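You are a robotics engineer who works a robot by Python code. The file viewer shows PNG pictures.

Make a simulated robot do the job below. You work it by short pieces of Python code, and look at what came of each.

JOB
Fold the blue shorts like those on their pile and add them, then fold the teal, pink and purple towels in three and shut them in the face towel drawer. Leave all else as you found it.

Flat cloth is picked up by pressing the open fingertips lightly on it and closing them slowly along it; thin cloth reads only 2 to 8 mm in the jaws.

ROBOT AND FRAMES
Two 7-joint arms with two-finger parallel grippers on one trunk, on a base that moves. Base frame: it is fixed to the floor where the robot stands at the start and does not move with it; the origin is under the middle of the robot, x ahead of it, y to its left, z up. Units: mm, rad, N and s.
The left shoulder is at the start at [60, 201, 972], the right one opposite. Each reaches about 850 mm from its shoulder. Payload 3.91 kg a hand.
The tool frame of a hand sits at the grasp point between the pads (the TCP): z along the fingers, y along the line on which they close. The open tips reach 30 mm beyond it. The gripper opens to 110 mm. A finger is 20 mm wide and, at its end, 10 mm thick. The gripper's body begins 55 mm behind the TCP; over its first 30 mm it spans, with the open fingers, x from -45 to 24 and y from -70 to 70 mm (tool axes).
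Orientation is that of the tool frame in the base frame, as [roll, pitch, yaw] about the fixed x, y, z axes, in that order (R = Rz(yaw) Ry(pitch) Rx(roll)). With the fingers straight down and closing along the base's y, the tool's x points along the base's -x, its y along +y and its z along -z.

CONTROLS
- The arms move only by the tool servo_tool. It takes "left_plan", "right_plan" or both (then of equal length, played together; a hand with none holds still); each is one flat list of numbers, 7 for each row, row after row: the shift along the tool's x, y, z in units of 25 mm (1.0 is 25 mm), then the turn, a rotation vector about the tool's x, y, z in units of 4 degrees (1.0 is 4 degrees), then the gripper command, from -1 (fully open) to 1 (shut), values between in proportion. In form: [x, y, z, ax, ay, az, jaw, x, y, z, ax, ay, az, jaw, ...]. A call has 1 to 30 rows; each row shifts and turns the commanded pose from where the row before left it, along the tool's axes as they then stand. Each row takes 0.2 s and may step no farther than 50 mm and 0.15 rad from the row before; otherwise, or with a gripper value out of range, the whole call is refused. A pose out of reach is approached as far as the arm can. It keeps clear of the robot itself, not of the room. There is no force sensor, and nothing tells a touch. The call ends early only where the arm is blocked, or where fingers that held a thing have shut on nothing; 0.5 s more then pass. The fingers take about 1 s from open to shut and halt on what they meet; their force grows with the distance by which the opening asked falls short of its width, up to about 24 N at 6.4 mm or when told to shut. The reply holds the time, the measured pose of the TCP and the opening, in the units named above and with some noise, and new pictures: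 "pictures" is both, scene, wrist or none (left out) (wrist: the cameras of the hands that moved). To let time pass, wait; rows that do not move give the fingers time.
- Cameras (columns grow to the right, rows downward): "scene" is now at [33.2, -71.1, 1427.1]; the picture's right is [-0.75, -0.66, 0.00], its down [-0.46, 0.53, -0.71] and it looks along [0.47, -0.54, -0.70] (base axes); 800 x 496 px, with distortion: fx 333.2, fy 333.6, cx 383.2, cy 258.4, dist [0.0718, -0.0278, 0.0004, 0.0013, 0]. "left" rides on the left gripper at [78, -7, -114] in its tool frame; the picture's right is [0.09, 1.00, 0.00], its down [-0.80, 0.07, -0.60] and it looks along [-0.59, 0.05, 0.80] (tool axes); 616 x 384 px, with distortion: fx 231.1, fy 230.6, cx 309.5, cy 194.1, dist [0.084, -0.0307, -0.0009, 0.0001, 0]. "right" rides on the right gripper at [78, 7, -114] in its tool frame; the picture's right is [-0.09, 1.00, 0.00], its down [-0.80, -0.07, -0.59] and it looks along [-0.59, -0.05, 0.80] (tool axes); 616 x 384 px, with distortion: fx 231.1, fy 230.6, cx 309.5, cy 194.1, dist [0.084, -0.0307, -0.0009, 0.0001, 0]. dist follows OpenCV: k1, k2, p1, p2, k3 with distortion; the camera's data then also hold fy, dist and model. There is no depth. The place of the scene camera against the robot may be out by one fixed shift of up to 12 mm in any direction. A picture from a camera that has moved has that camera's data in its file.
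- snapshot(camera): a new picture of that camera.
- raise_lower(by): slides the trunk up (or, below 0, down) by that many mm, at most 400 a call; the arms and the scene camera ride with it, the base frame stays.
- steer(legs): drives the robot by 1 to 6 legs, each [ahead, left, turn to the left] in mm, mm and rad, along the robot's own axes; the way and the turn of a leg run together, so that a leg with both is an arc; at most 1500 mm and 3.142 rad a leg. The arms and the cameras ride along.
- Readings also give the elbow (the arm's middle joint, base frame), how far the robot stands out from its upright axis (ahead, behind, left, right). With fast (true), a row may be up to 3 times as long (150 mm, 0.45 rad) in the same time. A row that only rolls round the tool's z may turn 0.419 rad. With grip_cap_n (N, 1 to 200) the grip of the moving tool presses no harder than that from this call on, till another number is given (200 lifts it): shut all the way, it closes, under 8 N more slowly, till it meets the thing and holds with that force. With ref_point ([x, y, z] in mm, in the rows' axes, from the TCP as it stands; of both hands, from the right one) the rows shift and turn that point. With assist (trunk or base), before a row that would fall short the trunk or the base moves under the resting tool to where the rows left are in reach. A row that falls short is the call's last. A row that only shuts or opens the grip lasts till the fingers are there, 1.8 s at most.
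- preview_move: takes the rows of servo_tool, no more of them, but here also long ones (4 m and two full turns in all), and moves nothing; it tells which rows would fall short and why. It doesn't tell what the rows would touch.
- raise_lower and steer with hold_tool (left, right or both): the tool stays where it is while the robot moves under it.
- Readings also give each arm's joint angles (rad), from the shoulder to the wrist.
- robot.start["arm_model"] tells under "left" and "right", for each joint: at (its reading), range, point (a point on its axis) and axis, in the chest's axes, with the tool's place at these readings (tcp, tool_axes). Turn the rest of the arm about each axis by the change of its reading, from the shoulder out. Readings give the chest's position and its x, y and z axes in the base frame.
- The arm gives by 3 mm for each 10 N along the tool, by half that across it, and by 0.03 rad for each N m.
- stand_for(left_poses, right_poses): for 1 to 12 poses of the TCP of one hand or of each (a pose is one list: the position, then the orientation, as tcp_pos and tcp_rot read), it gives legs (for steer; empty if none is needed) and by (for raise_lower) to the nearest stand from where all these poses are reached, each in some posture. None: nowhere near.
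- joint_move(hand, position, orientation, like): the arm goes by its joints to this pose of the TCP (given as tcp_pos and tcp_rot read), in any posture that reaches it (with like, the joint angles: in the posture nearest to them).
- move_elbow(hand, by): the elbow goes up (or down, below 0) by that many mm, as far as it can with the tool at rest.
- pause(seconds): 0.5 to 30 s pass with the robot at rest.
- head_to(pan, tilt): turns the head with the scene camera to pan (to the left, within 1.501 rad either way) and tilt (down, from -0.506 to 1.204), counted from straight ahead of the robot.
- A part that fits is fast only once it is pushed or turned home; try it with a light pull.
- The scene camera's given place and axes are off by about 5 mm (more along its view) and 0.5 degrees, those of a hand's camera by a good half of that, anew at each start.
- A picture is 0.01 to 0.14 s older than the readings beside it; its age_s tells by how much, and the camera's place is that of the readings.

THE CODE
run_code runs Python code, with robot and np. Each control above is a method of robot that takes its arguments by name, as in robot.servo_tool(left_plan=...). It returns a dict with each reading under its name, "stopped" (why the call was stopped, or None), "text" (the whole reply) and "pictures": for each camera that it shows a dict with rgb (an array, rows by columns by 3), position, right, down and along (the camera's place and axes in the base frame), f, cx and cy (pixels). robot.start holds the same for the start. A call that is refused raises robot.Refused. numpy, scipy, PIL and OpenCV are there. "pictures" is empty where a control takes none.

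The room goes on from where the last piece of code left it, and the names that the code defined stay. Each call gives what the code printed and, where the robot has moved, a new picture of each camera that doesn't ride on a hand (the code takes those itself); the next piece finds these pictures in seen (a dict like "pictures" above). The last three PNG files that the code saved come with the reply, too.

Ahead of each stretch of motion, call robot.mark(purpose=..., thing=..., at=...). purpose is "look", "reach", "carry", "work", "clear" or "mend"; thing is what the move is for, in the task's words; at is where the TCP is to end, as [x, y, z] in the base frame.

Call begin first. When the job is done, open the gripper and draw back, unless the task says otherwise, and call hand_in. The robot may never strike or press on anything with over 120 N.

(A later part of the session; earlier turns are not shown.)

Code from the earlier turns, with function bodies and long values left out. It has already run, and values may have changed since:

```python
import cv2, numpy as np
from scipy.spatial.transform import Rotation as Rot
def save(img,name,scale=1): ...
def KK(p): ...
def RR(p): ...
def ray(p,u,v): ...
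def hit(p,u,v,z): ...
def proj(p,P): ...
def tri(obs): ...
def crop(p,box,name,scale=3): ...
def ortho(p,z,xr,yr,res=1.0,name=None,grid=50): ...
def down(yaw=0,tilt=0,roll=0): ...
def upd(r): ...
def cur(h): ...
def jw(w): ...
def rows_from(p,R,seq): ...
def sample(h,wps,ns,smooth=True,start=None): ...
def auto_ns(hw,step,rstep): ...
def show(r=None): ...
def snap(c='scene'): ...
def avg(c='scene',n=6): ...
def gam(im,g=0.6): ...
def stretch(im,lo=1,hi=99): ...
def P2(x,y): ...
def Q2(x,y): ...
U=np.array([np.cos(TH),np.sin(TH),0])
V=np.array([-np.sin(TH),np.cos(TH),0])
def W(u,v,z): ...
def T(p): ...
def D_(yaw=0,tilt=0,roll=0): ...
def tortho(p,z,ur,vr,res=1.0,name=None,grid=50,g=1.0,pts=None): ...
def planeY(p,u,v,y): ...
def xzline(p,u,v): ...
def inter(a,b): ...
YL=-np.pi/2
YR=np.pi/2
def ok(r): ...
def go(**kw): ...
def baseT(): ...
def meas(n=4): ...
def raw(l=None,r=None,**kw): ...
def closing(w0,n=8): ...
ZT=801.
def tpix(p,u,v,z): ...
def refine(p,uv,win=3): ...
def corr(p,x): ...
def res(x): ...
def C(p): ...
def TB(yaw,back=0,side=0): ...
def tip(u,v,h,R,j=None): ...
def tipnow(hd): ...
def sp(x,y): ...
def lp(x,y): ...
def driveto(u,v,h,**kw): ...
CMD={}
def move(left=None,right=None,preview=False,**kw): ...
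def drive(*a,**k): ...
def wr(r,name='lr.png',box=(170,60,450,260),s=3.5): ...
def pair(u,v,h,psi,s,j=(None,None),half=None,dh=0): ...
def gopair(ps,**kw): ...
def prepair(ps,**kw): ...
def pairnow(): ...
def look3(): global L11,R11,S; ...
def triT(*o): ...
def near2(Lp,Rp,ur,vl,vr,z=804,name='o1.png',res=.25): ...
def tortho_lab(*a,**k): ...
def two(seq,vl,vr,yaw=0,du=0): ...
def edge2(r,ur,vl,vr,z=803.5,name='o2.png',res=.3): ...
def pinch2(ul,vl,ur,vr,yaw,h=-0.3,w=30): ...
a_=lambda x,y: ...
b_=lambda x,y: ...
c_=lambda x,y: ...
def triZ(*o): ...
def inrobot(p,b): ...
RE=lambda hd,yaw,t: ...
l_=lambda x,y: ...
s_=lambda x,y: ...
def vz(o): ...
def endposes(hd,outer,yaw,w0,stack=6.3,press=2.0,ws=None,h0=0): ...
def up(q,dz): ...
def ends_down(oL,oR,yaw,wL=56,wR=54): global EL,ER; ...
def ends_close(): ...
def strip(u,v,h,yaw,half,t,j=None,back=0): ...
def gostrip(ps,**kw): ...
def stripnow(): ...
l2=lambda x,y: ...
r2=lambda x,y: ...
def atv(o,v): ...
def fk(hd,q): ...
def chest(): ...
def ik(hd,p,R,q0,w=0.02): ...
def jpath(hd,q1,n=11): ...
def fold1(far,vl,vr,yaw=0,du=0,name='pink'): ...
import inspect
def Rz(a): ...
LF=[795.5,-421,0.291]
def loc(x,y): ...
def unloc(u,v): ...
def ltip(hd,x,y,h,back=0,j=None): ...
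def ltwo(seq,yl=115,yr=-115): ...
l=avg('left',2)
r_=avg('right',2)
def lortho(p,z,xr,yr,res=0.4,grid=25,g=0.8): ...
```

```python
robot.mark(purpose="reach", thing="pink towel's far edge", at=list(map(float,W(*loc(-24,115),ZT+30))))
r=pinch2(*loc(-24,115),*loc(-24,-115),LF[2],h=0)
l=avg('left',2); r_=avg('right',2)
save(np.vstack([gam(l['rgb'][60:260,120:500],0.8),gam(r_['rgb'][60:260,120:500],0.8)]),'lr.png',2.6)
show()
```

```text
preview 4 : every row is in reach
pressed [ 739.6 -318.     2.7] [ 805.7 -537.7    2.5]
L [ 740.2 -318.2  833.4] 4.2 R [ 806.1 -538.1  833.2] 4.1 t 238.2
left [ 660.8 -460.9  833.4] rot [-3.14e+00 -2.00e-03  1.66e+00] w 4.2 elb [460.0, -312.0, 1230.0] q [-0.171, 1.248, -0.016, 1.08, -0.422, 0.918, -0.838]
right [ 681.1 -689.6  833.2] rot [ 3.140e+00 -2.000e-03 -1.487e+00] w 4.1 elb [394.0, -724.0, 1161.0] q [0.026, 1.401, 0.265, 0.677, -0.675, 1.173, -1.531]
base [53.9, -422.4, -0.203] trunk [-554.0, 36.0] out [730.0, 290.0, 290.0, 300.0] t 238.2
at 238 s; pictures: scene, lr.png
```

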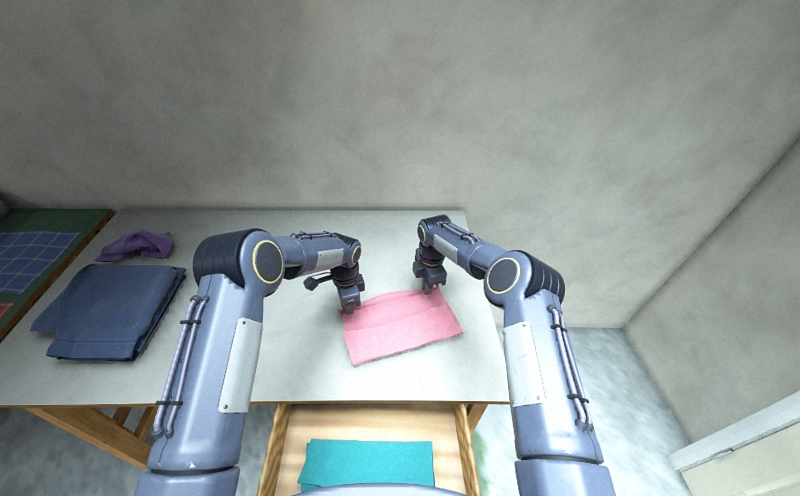

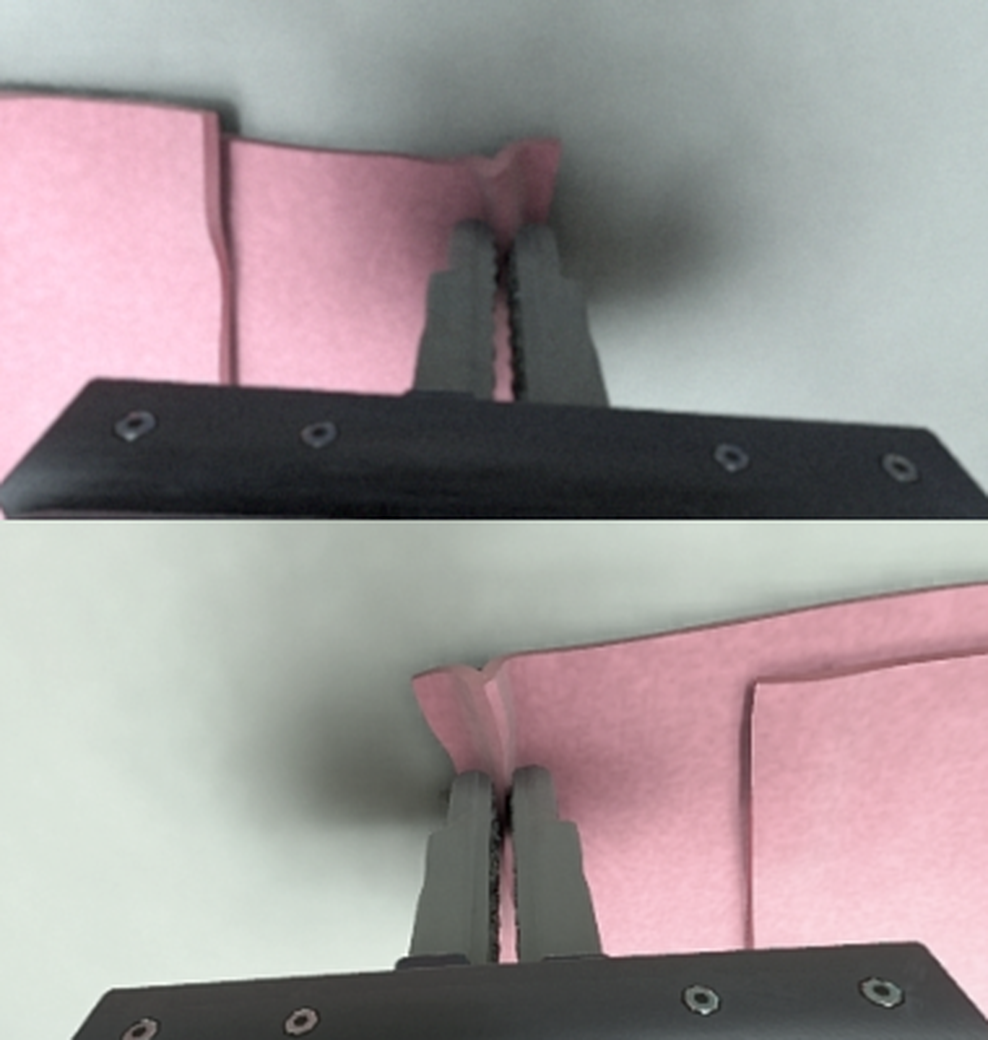

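```python
robot.mark(purpose="work", thing="fold the pink towel's far third", at=list(map(float,W(*loc(-141,115),ZT+45))))
seq=[(-33.5,35,-.12,1),(-58.5,57,-.28,1),((-89.5,-88),63,-.42,1),((-122.5,-120),47,-.52,1),((-141,-138),18,-.55,1)]
r=go(**ltwo(seq),ns=[2,2,2,2,3],pictures='both')
l=avg('left',2); r_=avg('right',2); s=avg('scene',3)
save(np.vstack([gam(l['rgb'][20:260,100:520],0.8),gam(r_['rgb'][20:260,100:520],0.8)]),'lr.png',2.3)
save(lortho(C(s),808,(-260,30),(-220,220),0.5),'o2.png',1.1)
```

```text
preview 11 : every row is in reach
left at [ 527.9 -472.6  845.2] err [-0.2 -0.6  0.6] rerr 0.004 w 4.1
right at [ 550.7 -701.1  844.8] err [-0.6 -0.3  0.2] rerr 0.003 w 3.9
at 241 s; pictures: scene, lr.png, o2.png
```

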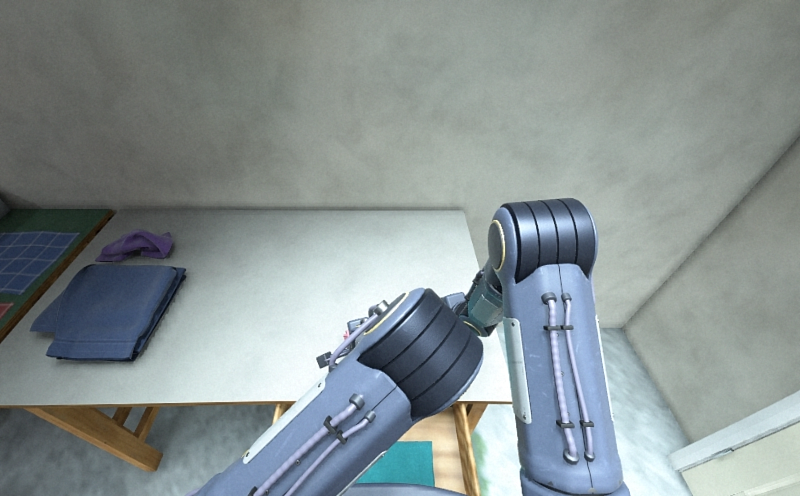

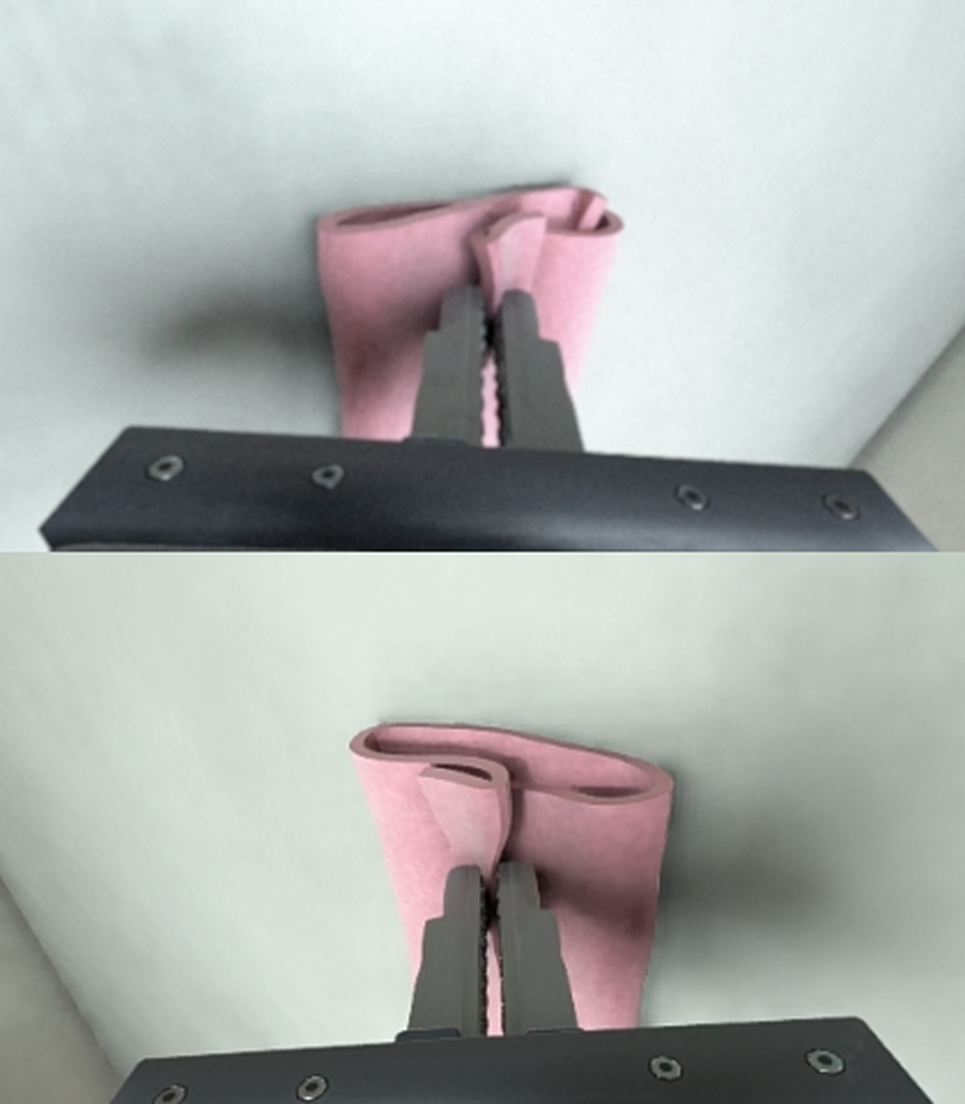

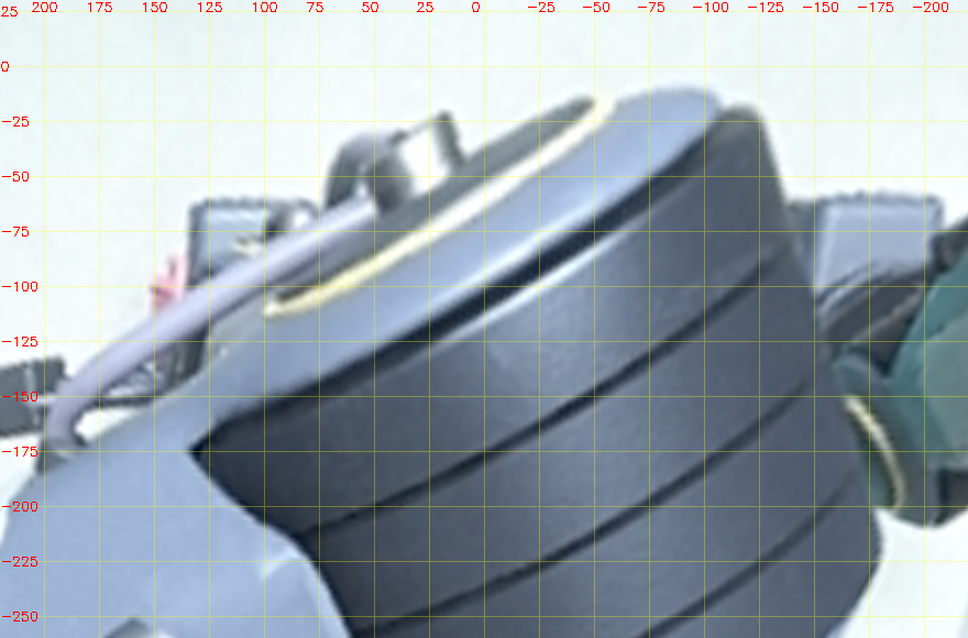

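```python
robot.mark(purpose="clear", thing="pink towel's far hem", at=list(map(float,W(*loc(-141,115),ZT+58))))
seq=[((-142,-139),21,-.48,jw(18)),((-141,-138),28,-.22,jw(42)),((-140,-137),28,0.0,jw(48))]
r=go(**ltwo(seq),ns=[2,2,2],pictures='both')
l=avg('left',2); r_=avg('right',2)
save(np.vstack([gam(l['rgb'][20:260,100:520],0.8),gam(r_['rgb'][20:260,100:520],0.8)]),'lr.png',2.3)
show()
```

```text
preview 6 : every row is in reach
left at [ 545.  -471.   859.1] err [ 0.3 -0.5  0.1] rerr 0.001 w 48.3
right at [ 567.7 -699.1  858.8] err [-0.2  0.2 -0.2] rerr 0.002 w 47.8
left [ 545.  -471.   859.1] rot [-3.142  0.     1.658] w 48.3 elb [421.0, -309.0, 1304.0] q [-0.295, 1.026, -0.007, 1.587, -0.525, 0.702, -0.555]
right [ 567.7 -699.1  858.8] rot [ 3.14   0.    -1.482] w 47.8 elb [335.0, -781.0, 1260.0] q [0.133, 1.031, 0.264, 1.393, -0.77, 0.897, -1.312]
base [53.8, -422.5, -0.203] trunk [-554.0, 36.0] out [620.0, 290.0, 290.0, 370.0] t 242.7
at 243 s; pictures: scene, lr.png
```

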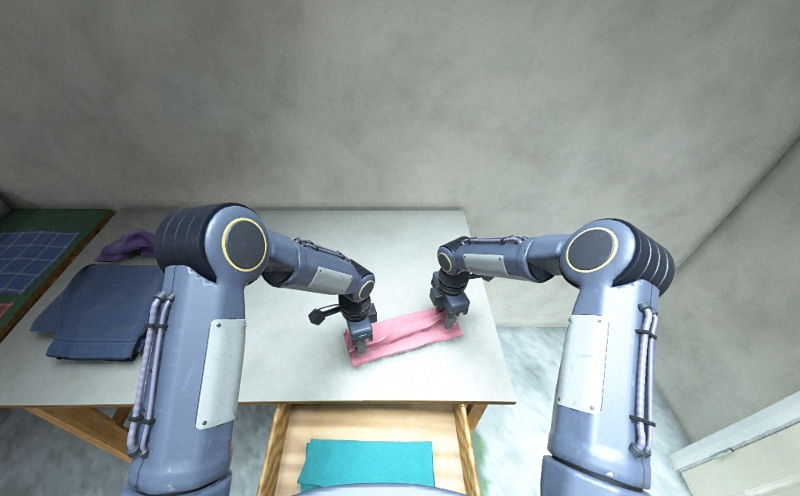

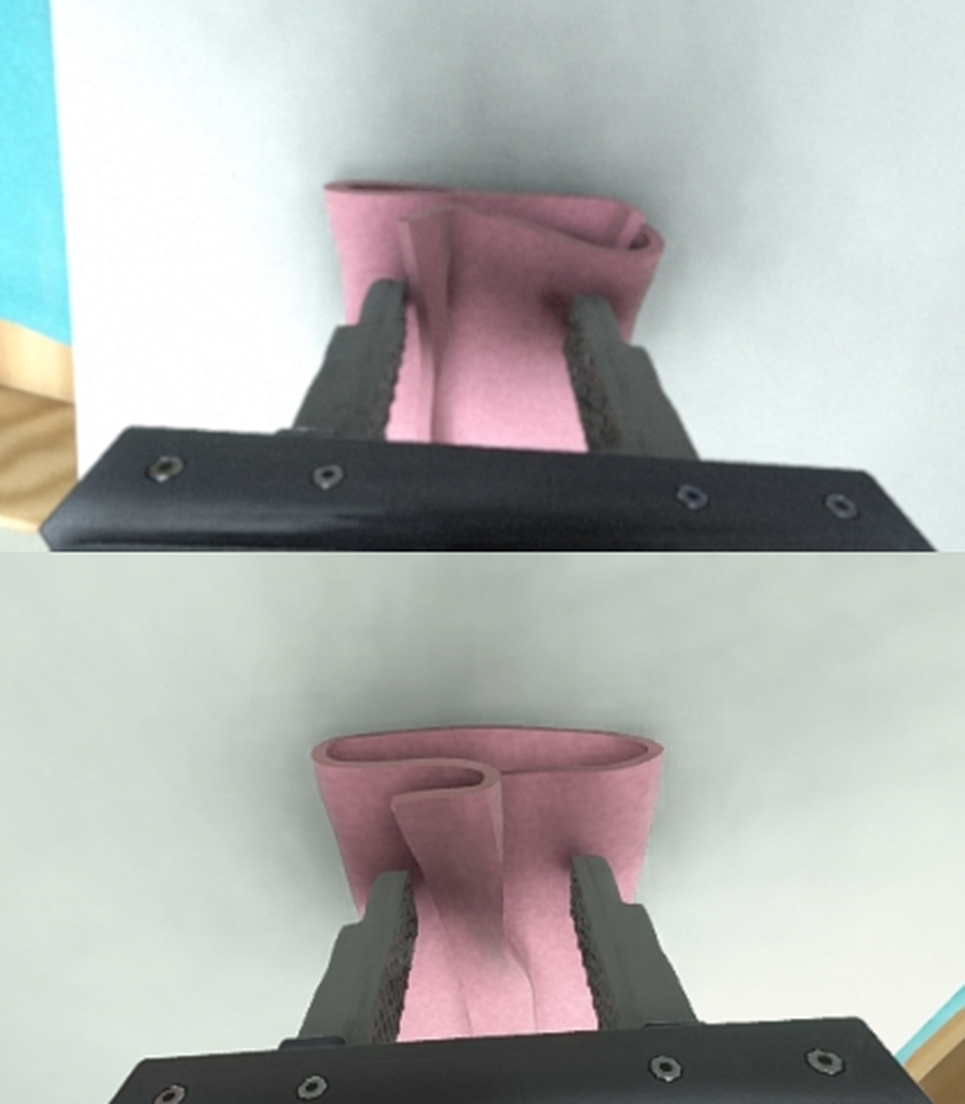

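```python
s=avg('scene',6)
save(gam(s['rgb'][290:380,330:480],0.9),'z.png',7)
save(lortho(C(s),820,(-230,-50),(-190,190),0.35),'o2.png',1.0)
# right camera: side profile of the end at y'=-148
def endprof(p,y,xr,hr,res=0.15,g=0.8):
    xs=np.arange(xr[0],xr[1],res); hs=np.arange(hr[1],hr[0],-res)
    X,H=np.meshgrid(xs,hs)
    u,v=loc(X.ravel(),np.full(X.size,float(y)))
    P=u[:,None]*np.array(U)[None]+v[:,None]*np.array(V)[None]+(ZT+H.ravel())[:,None]*np.array([0,0,1.])[None]
    uv=np.array(proj(p,P)).reshape(X.shape+(-1,))[...,:2].astype(np.float32)
    im=gam(cv2.remap(p['rgb'],uv[...,0],uv[...,1],cv2.INTER_CUBIC),g).copy(); ov=im.copy()
    for x in range(int(np.ceil(xr[0]/10))*10,int(xr[1])+1,10):
        k=int(round((x-xr[0])/res)); cv2.line(ov,(k,0),(k,im.shape[0]),(255,255,0),1)
    for h in range(int(np.ceil(hr[0]/10))*10,int(hr[1])+1,10):
        k=int(round((hr[1]-h)/res)); cv2.line(ov,(0,k),(im.shape[1],k),(255,255,0),1)
    im=cv2.addWeighted(im,0.7,ov,0.3,0)
    for x in range(int(np.ceil(xr[0]/20))*20,int(xr[1])+1,20):
        k=int(round((x-xr[0])/res)); cv2.putText(im,str(x),(k-15,10),0,0.4,(255,0,0),1)
    for h in range(int(np.ceil(hr[0]/10))*10,int(hr[1])+1,10):
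        k=int(round((hr[1]-h)/res)); cv2.putText(im,str(h),(0,k+4),0,0.4,(255,0,0),1)
    return im
save(np.vstack([endprof(l,146,(-210,-60),(-15,55)),endprof(r_,-149,(-210,-60),(-15,55))]),'p.png')
```

```text
at 243 s; pictures: z.png, o2.png, p.png
```

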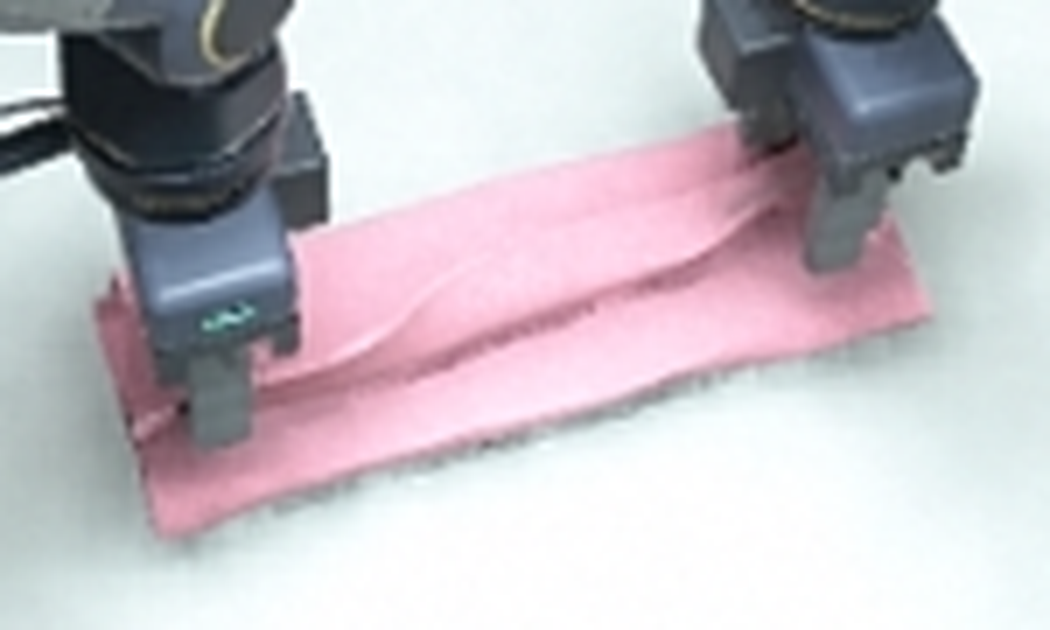

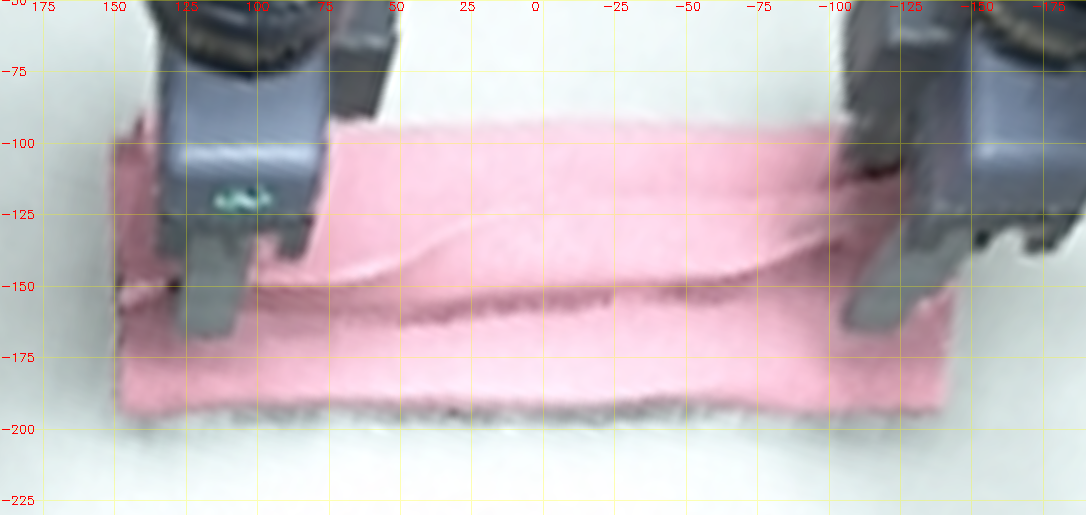

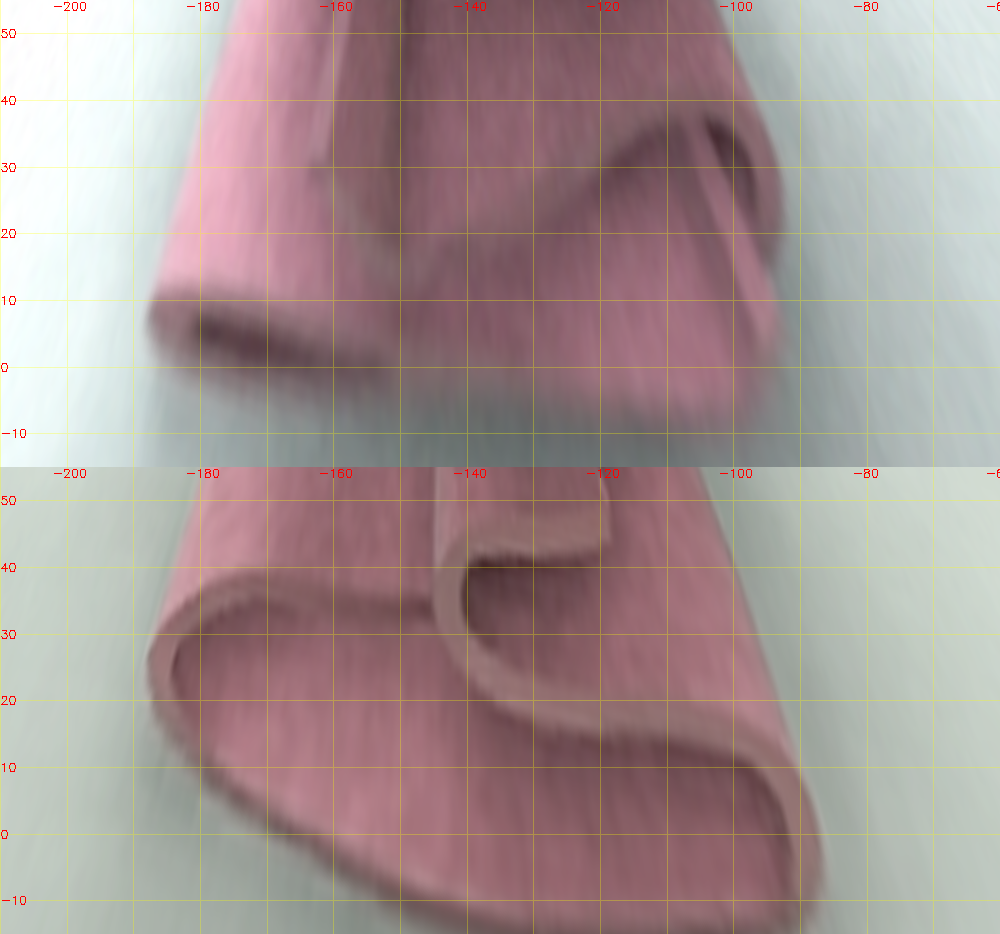

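```python
r_=avg('right',5)
ims=[]
for z in (821,831):
    ims.append(np.hstack([lortho(r_,z,(-200,-80),(-165,-55),0.25,10,1.0),lortho(C(s),z,(-200,-80),(-165,-15),0.25,10,1.6)]))
save(np.vstack(ims),'o2.png',1.0)
for p in (r_,C(s)):
    q=T(p['position']); print(unloc(q[0],q[1]),q[2]-ZT)
```

```text
[-144.4 -193.9] 172.20000000000005
[-566.9  184.9] 766.6476732747954
at 243 s; pictures: o2.png
```

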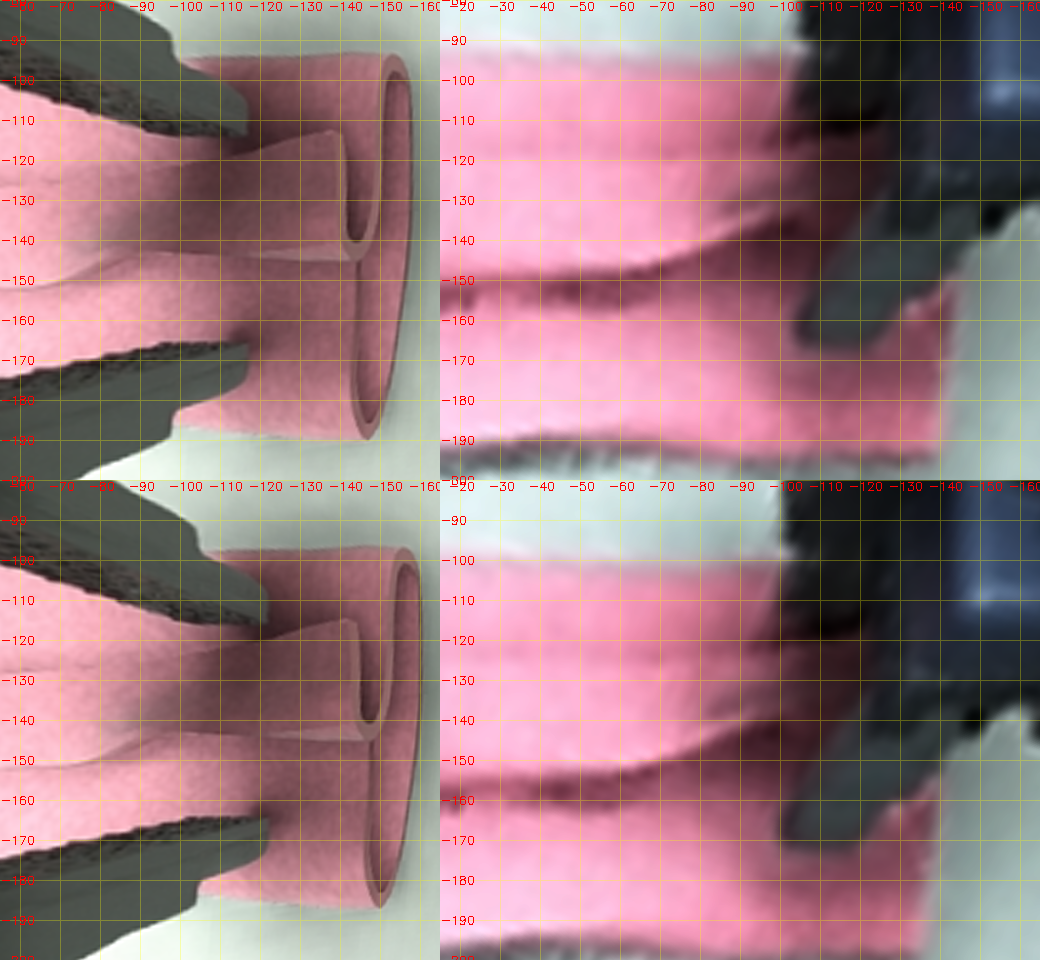

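```python
robot.mark(purpose="work", thing="roll out the pink towel's hem", at=list(map(float,W(*loc(-200,-92),ZT+56))))
j=jw(48)
Lw=[ltip('left',-138,66,30,.15,j),ltip('left',-160,44,26,.15,j),ltip('left',-200,38,25.5,.15,j),ltip('left',-212,50,50,.08,j)]
Rw=[ltip('right',-134,-106,26,.15,j),ltip('right',-160,-98,25,.15,j),ltip('right',-200,-93,25.5,.15,j),ltip('right',-212,-100,50,.08,j)]
r=go(left=Lw,right=Rw,ns=[3,3,4,2],pictures='both')
l=avg('left',2); r_=avg('right',2); s=avg('scene',4)
save(np.vstack([gam(l['rgb'][20:260,100:620],0.8),gam(r_['rgb'][20:260,0:520],0.8)]),'lr.png',1.9)
save(gam(s['rgb'][290:380,330:480],1.0),'z.png',7)
```

```text
preview 12 : every row is in reach
left at [ 481.  -541.8  880.7] err [-0.1 -0.5 -0.2] rerr 0.005 w 48.3
right at [ 493.3 -691.3  881.1] err [-1.  -0.5  0.2] rerr 0.004 w 47.8
Traceback (most recent call last):
  File "code101", line 7, in <module>
    save(np.vstack([gam(l['rgb'][20:260,100:620],0.8),gam(r_['rgb'][20:260,0:520],0.8)]),'lr.png',1.9)
         ~~~~~~~~~^^^^^^^^^^^^^^^^^^^^^^^^^^^^^^^^^^^^^^^^^^^^^^^^^^^^^^^^^^^^^^^^^^^^^^
ValueError: all the input array dimensions except for the concatenation axis must match exactly, but along dimension 1, the array at index 0 has size 516 and the array at index 1 has size 520
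at 246 s; pictures: scene
```

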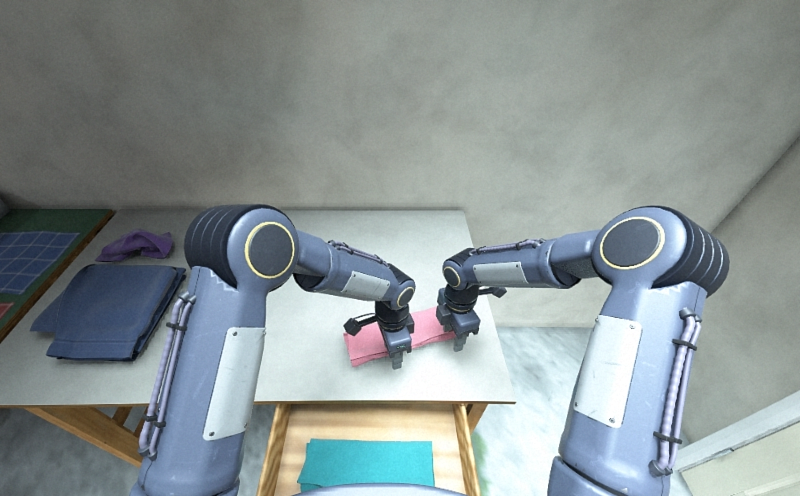

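```python
save(np.vstack([gam(l['rgb'][20:260,100:616],0.9),gam(r_['rgb'][20:260,0:516],0.9)]),'lr.png',1.9)
save(gam(s['rgb'][290:380,330:480],1.0),'z.png',7)
save(np.hstack([lortho(l,813,(-220,-60),(20,180),0.35),lortho(r_,813,(-220,-60),(-180,-40),0.35)]),'o2.png',1.2)
```

```text
at 246 s; pictures: lr.png, z.png, o2.png
```

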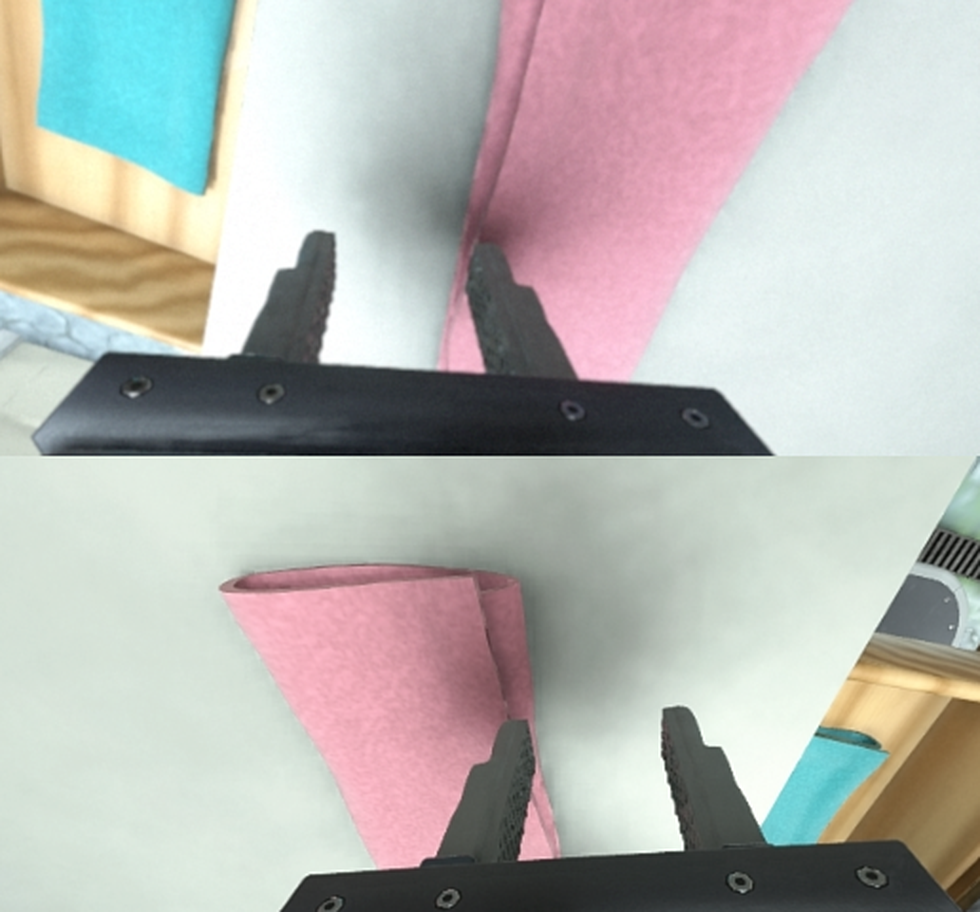

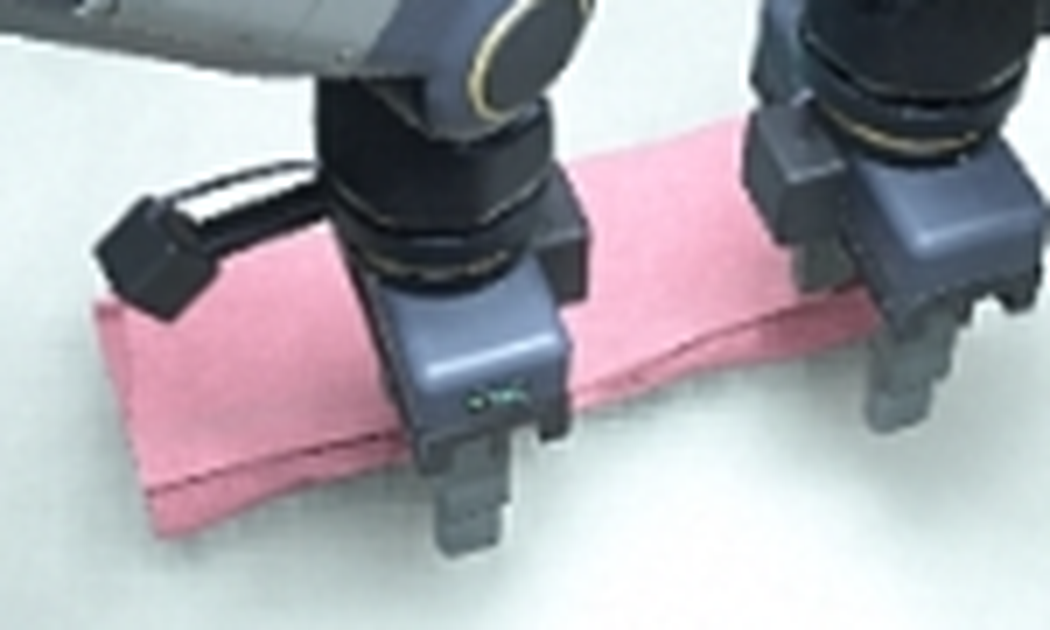

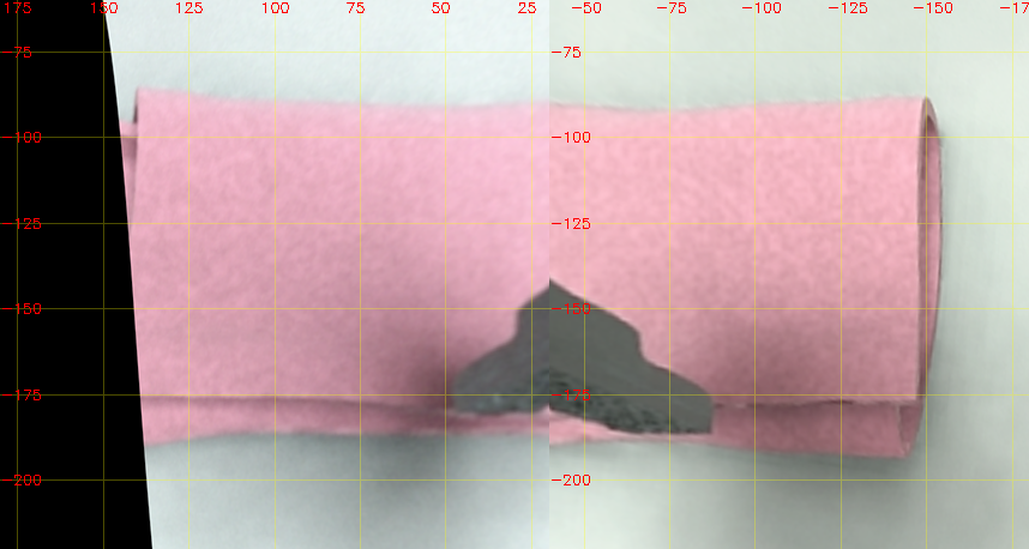

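```python
a=LF[2]
for hd,t in (('left',-.11),('right',.11)):
    R=RE(hd,a,t); M=R.as_matrix()
    print(hd,'x',np.round([M[:,0]@U,M[:,0]@V,M[2,0]],2),'y',np.round([M[:,1]@U,M[:,1]@V,M[2,1]],2),'z',np.round([M[:,2]@U,M[:,2]@V,M[2,2]],2))
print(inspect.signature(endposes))
import dis
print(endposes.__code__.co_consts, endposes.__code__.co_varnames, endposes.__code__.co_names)
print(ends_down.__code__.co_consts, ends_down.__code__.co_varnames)
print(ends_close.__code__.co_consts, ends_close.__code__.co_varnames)
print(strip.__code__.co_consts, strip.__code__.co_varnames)
for e in EL:
    p,R,j=e; q=T(p+30*R.apply([0,0,1])); print(np.round(q,1), round(float(j),2), np.round(R.apply([0,0,1])@V,3))
show()
```

```text
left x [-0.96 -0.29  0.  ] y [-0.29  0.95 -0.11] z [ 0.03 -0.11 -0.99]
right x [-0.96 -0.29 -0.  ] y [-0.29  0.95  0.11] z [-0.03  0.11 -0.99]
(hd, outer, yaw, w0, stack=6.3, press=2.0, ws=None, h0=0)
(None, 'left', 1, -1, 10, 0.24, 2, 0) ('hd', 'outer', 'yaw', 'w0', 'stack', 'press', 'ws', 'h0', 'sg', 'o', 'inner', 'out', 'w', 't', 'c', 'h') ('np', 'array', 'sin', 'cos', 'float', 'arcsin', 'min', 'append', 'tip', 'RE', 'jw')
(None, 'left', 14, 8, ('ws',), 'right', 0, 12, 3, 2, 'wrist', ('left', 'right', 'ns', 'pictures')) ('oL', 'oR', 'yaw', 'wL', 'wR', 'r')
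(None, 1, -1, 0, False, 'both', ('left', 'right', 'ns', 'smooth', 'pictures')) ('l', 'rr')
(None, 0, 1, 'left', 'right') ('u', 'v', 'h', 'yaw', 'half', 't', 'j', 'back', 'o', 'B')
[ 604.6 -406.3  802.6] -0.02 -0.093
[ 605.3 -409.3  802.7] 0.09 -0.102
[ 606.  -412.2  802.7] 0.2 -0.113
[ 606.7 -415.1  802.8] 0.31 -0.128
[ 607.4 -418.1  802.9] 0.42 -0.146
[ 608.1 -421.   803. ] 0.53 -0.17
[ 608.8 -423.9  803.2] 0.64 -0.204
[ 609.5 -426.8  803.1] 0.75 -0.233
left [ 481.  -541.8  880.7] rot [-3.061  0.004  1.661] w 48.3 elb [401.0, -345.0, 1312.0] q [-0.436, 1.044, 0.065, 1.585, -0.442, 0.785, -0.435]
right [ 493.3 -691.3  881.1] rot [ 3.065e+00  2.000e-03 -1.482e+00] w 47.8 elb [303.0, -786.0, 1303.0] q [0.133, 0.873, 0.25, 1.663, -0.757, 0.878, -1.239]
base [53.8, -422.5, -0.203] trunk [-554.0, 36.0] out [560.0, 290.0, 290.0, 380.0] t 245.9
at 246 s; pictures: none, as the robot has not moved
```

```python
robot.mark(purpose="reach", thing="pink towel's ends", at=list(map(float,W(*loc(-140,124),ZT+80))))
r=go(left=[tip(*loc(-140,124),50,RE('left',a,-.11),jw(56))],right=[tip(*loc(-140,-130),50,RE('right',a,.11),jw(54))],ns=[12],pictures='both')
l=avg('left',3); r_=avg('right',3); s=avg('scene',3)
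save(np.hstack([lortho(l,806,(-220,-60),(70,190),0.3,10),lortho(r_,806,(-220,-60),(-190,-70),0.3,10)]),'o2.png',1.3)
save(np.vstack([gam(l['rgb'][20:260,100:520],0.9),gam(r_['rgb'][20:260,100:520],0.9)]),'lr.png',2.0)
show()
```

```text
preview 12 : every row is in reach
left at [ 543.3 -458.5  880.4] err [-0.3 -0.3 -0.4] rerr 0.006 w 57.1
right at [ 566.5 -718.7  881.6] err [-0.  -0.9  0.8] rerr 0.004 w 53.7
left [ 543.3 -458.5  880.4] rot [-3.035  0.004 -3.051] w 57.1 elb [386.0, -331.0, 1337.0] q [-0.461, 0.953, -0.304, 1.679, -0.005, 0.565, 0.565]
right [ 566.5 -718.7  881.6] rot [ 3.028  0.    -3.056] w 53.7 elb [328.0, -763.0, 1288.0] q [0.049, 0.962, 0.023, 1.36, -0.344, 0.873, -0.089]
base [53.9, -422.5, -0.203] trunk [-554.0, 36.0] out [620.0, 290.0, 290.0, 350.0] t 248.8
at 249 s; pictures: scene, o2.png, lr.png
```

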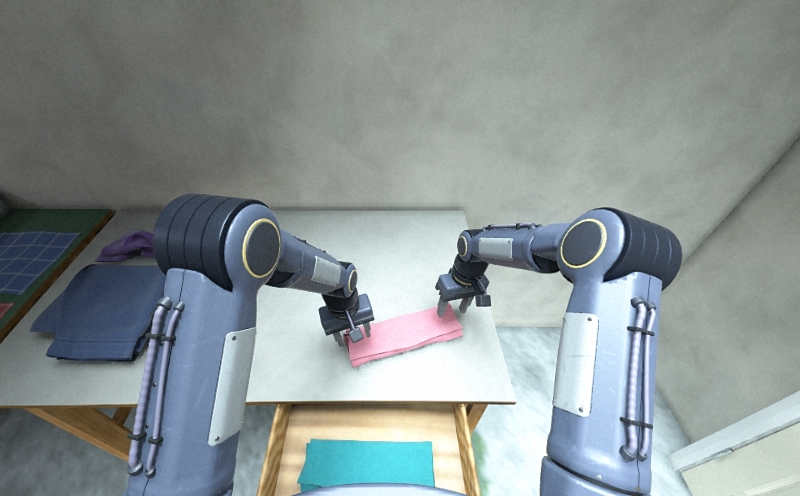

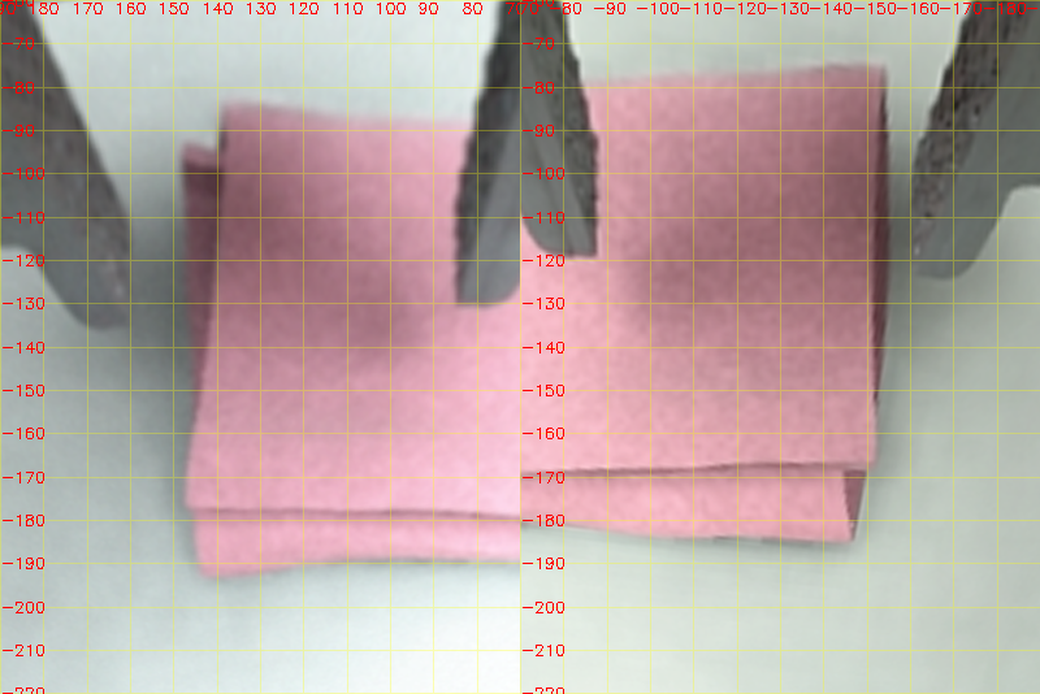

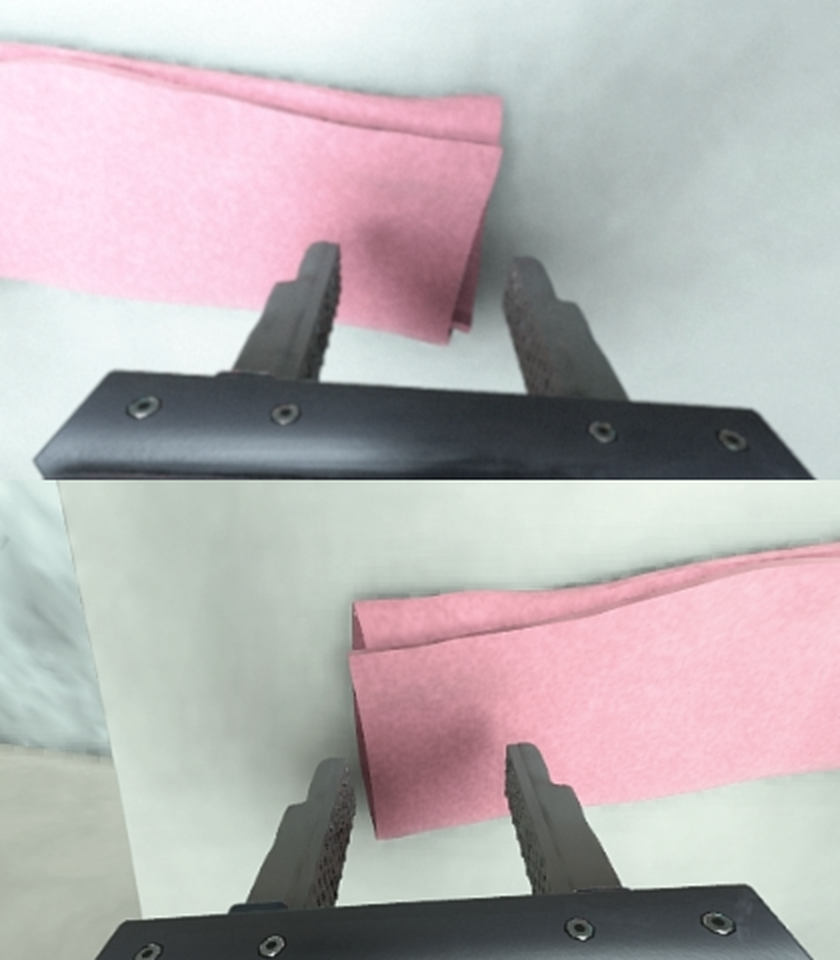

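```python
robot.mark(purpose="reach", thing="pink towel's ends", at=list(map(float,W(*loc(-139,122),ZT+32))))
r=ends_down(loc(-139,150.5),loc(-136,-157.5),a)
try:
    r=ends_close()
    print(r['stopped'])
except Exception as e:
    print('ERR',e)
show(); print(stripnow())
l=avg('left',2); r_=avg('right',2)
save(np.vstack([gam(l['rgb'][60:260,120:500],0.9),gam(r_['rgb'][60:260,120:500],0.9)]),'lr.png',2.4)
s=avg('scene',3)
tortho(C(s),680,(280,520),(-620,-140),0.5,'o.png',20,1.0);
```

```text
preview 5 : every row is in reach
left at [ 545.2 -460.5  834.8] err [ 0.4 -0.3  2.3] rerr 0.010 w 57.1
right at [ 570.  -716.7  835.2] err [-0.5  0.8  2.7] rerr 0.002 w 53.7
[ 627.7 -344.1    4. ] [ 702.  -584.2    4.3]
left at [ 547.2 -477.5  835.9] err [ 0.9 -0.6  3.7] rerr 0.006 w 12.2
right at [ 569.5 -702.1  835.2] err [ 0.4 -0.4  3. ] rerr 0.005 w 12.1
None
left [ 547.2 -477.5  835.9] rot [-2.894e+00  2.000e-03 -3.051e+00] w 12.2 elb [422.0, -314.0, 1301.0] q [-0.302, 1.042, -0.162, 1.663, 0.038, 0.394, 0.468]
right [ 569.5 -702.1  835.2] rot [ 2.901  0.005 -3.054] w 12.1 elb [343.0, -781.0, 1246.0] q [0.141, 1.08, 0.099, 1.299, -0.286, 0.836, -0.173]
base [53.9, -422.5, -0.203] trunk [-554.0, 36.0] out [620.0, 290.0, 290.0, 370.0] t 252.7
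[ 6.65900e+02 -4.65200e+02  5.45000e+00  3.03000e-01  1.05608e+02]
at 253 s; pictures: scene, lr.png, o.png
```

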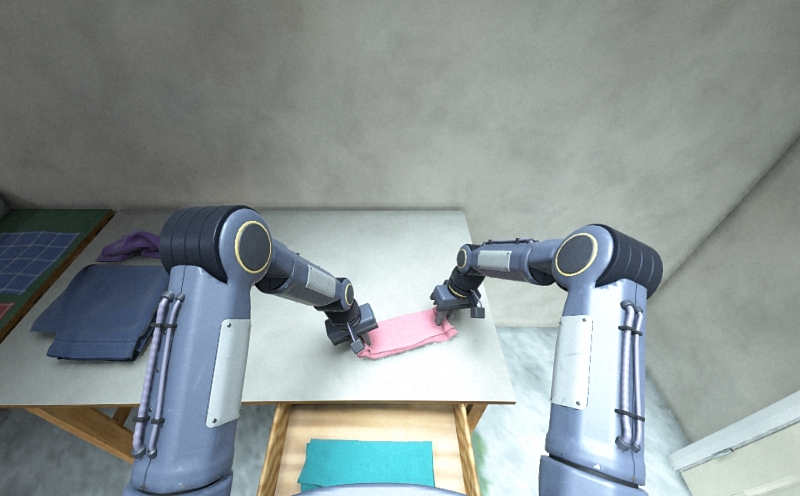

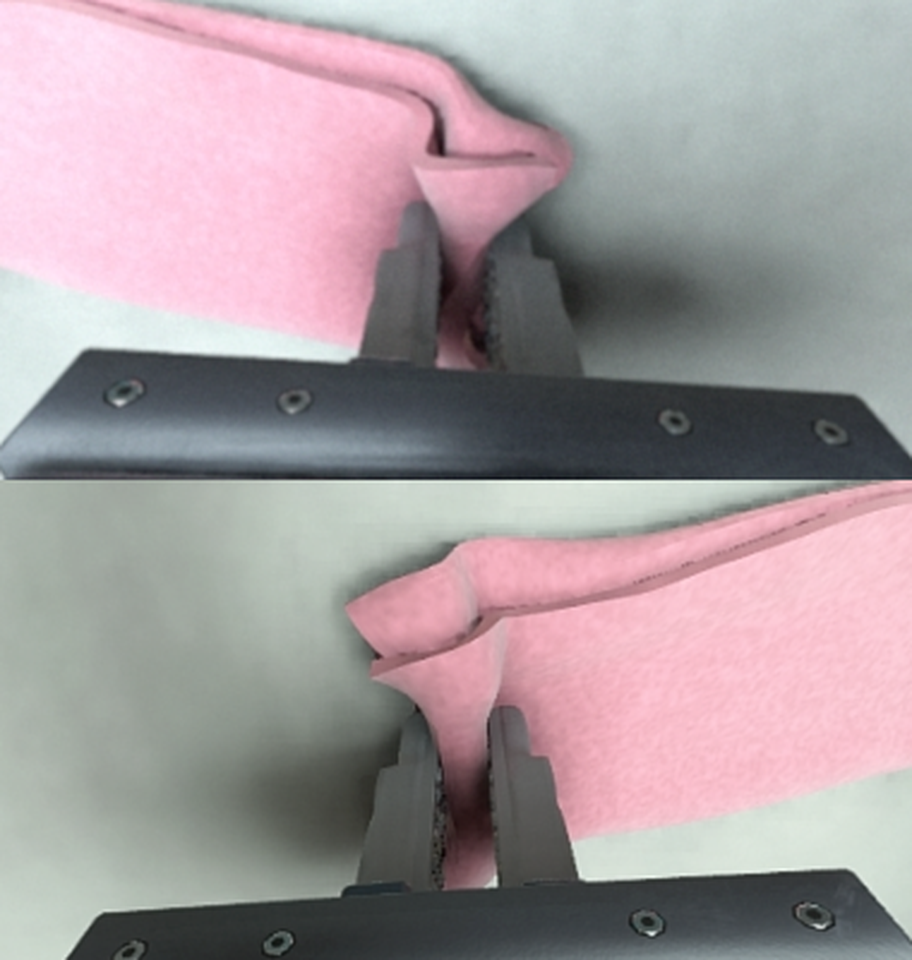

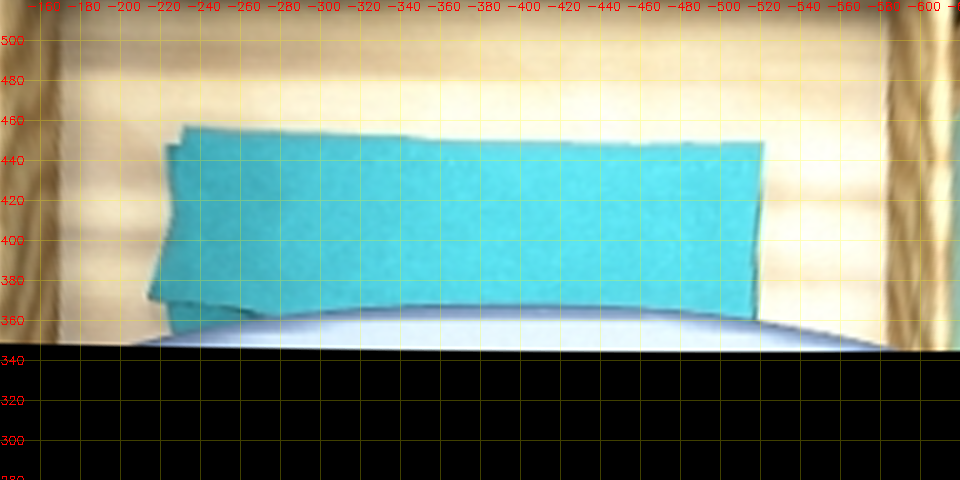

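```python
robot.mark(purpose="carry", thing="pink towel to the drawer", at=list(map(float,W(401,-270,ZT-78))))
u0,v0,h0,y0,hf=stripnow()
r=gostrip([(u0,v0,25,y0,hf,-.24,1),(u0-15,v0+12,62,y0*0.7,hf,-.24,1),(610,-415,70,0.03,hf,-.24,1)],ns=[2,2,4],pictures='both')
l=avg('left',2); r_=avg('right',2)
save(np.vstack([gam(l['rgb'][20:300,60:560],0.9),gam(r_['rgb'][20:300,60:560],0.9)]),'lr.png',1.8)
show()
```

```text
preview 8 : every row is in reach
Traceback (most recent call last):
  File "code76", line 7, in gostrip
    q=[strip(*p) for p in ps]; return go(left=[a for a,b in q],right=[b for a,b in q],**kw)
                                      ~~^^^^^^^^^^^^^^^^^^^^^^^^^^^^^^^^^^^^^^^^^^^^^^^^^^^
  File "code14", line 6, in go
    return move(**kw)
  File "code31", line 10, in move
    r=_move(left=left,right=right,preview=preview,start=st,**kw)
  File "code6", line 58, in move
    r=upd(robot.servo_tool(**a,**kw))
          ~~~~~~~~~~~~~~~~^^^^^^^^^^
Refused: row 1 steps farther than a row can; nothing moved
at 253 s; pictures: scene
```

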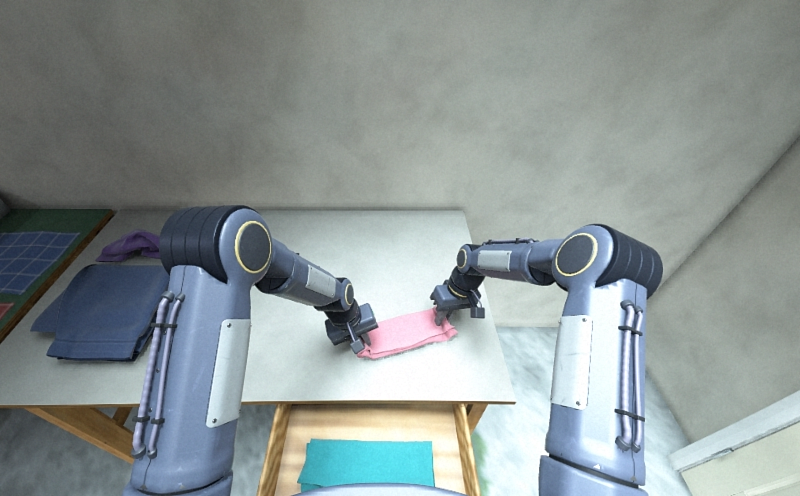

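```python
for t in (-.24,.24):
    q=strip(u0,v0,h0,y0,hf,t,1)
    for hd,e in zip(('left','right'),q):
        p,R=cur(hd)[:2]
        print(t,hd,np.round(e[0]-p,1),np.round((e[1]*R.inv()).magnitude(),3))
print({k:(np.round(v[0],1)) for k,v in CMD.items()})
```

```text
-0.24 left [  1.4 -14.4  -0.3] 0.488
-0.24 right [-1.2 14.2  0.4] 0.481
0.24 left [-0.  -0.2 -0.3] 0.012
0.24 right [0.2 0.  0.4] 0.013
{'left': array([ 546.3, -476.9,  832.2]), 'right': array([ 569.1, -701.7,  832.2])}
at 253 s; pictures: none, as the robot has not moved
```

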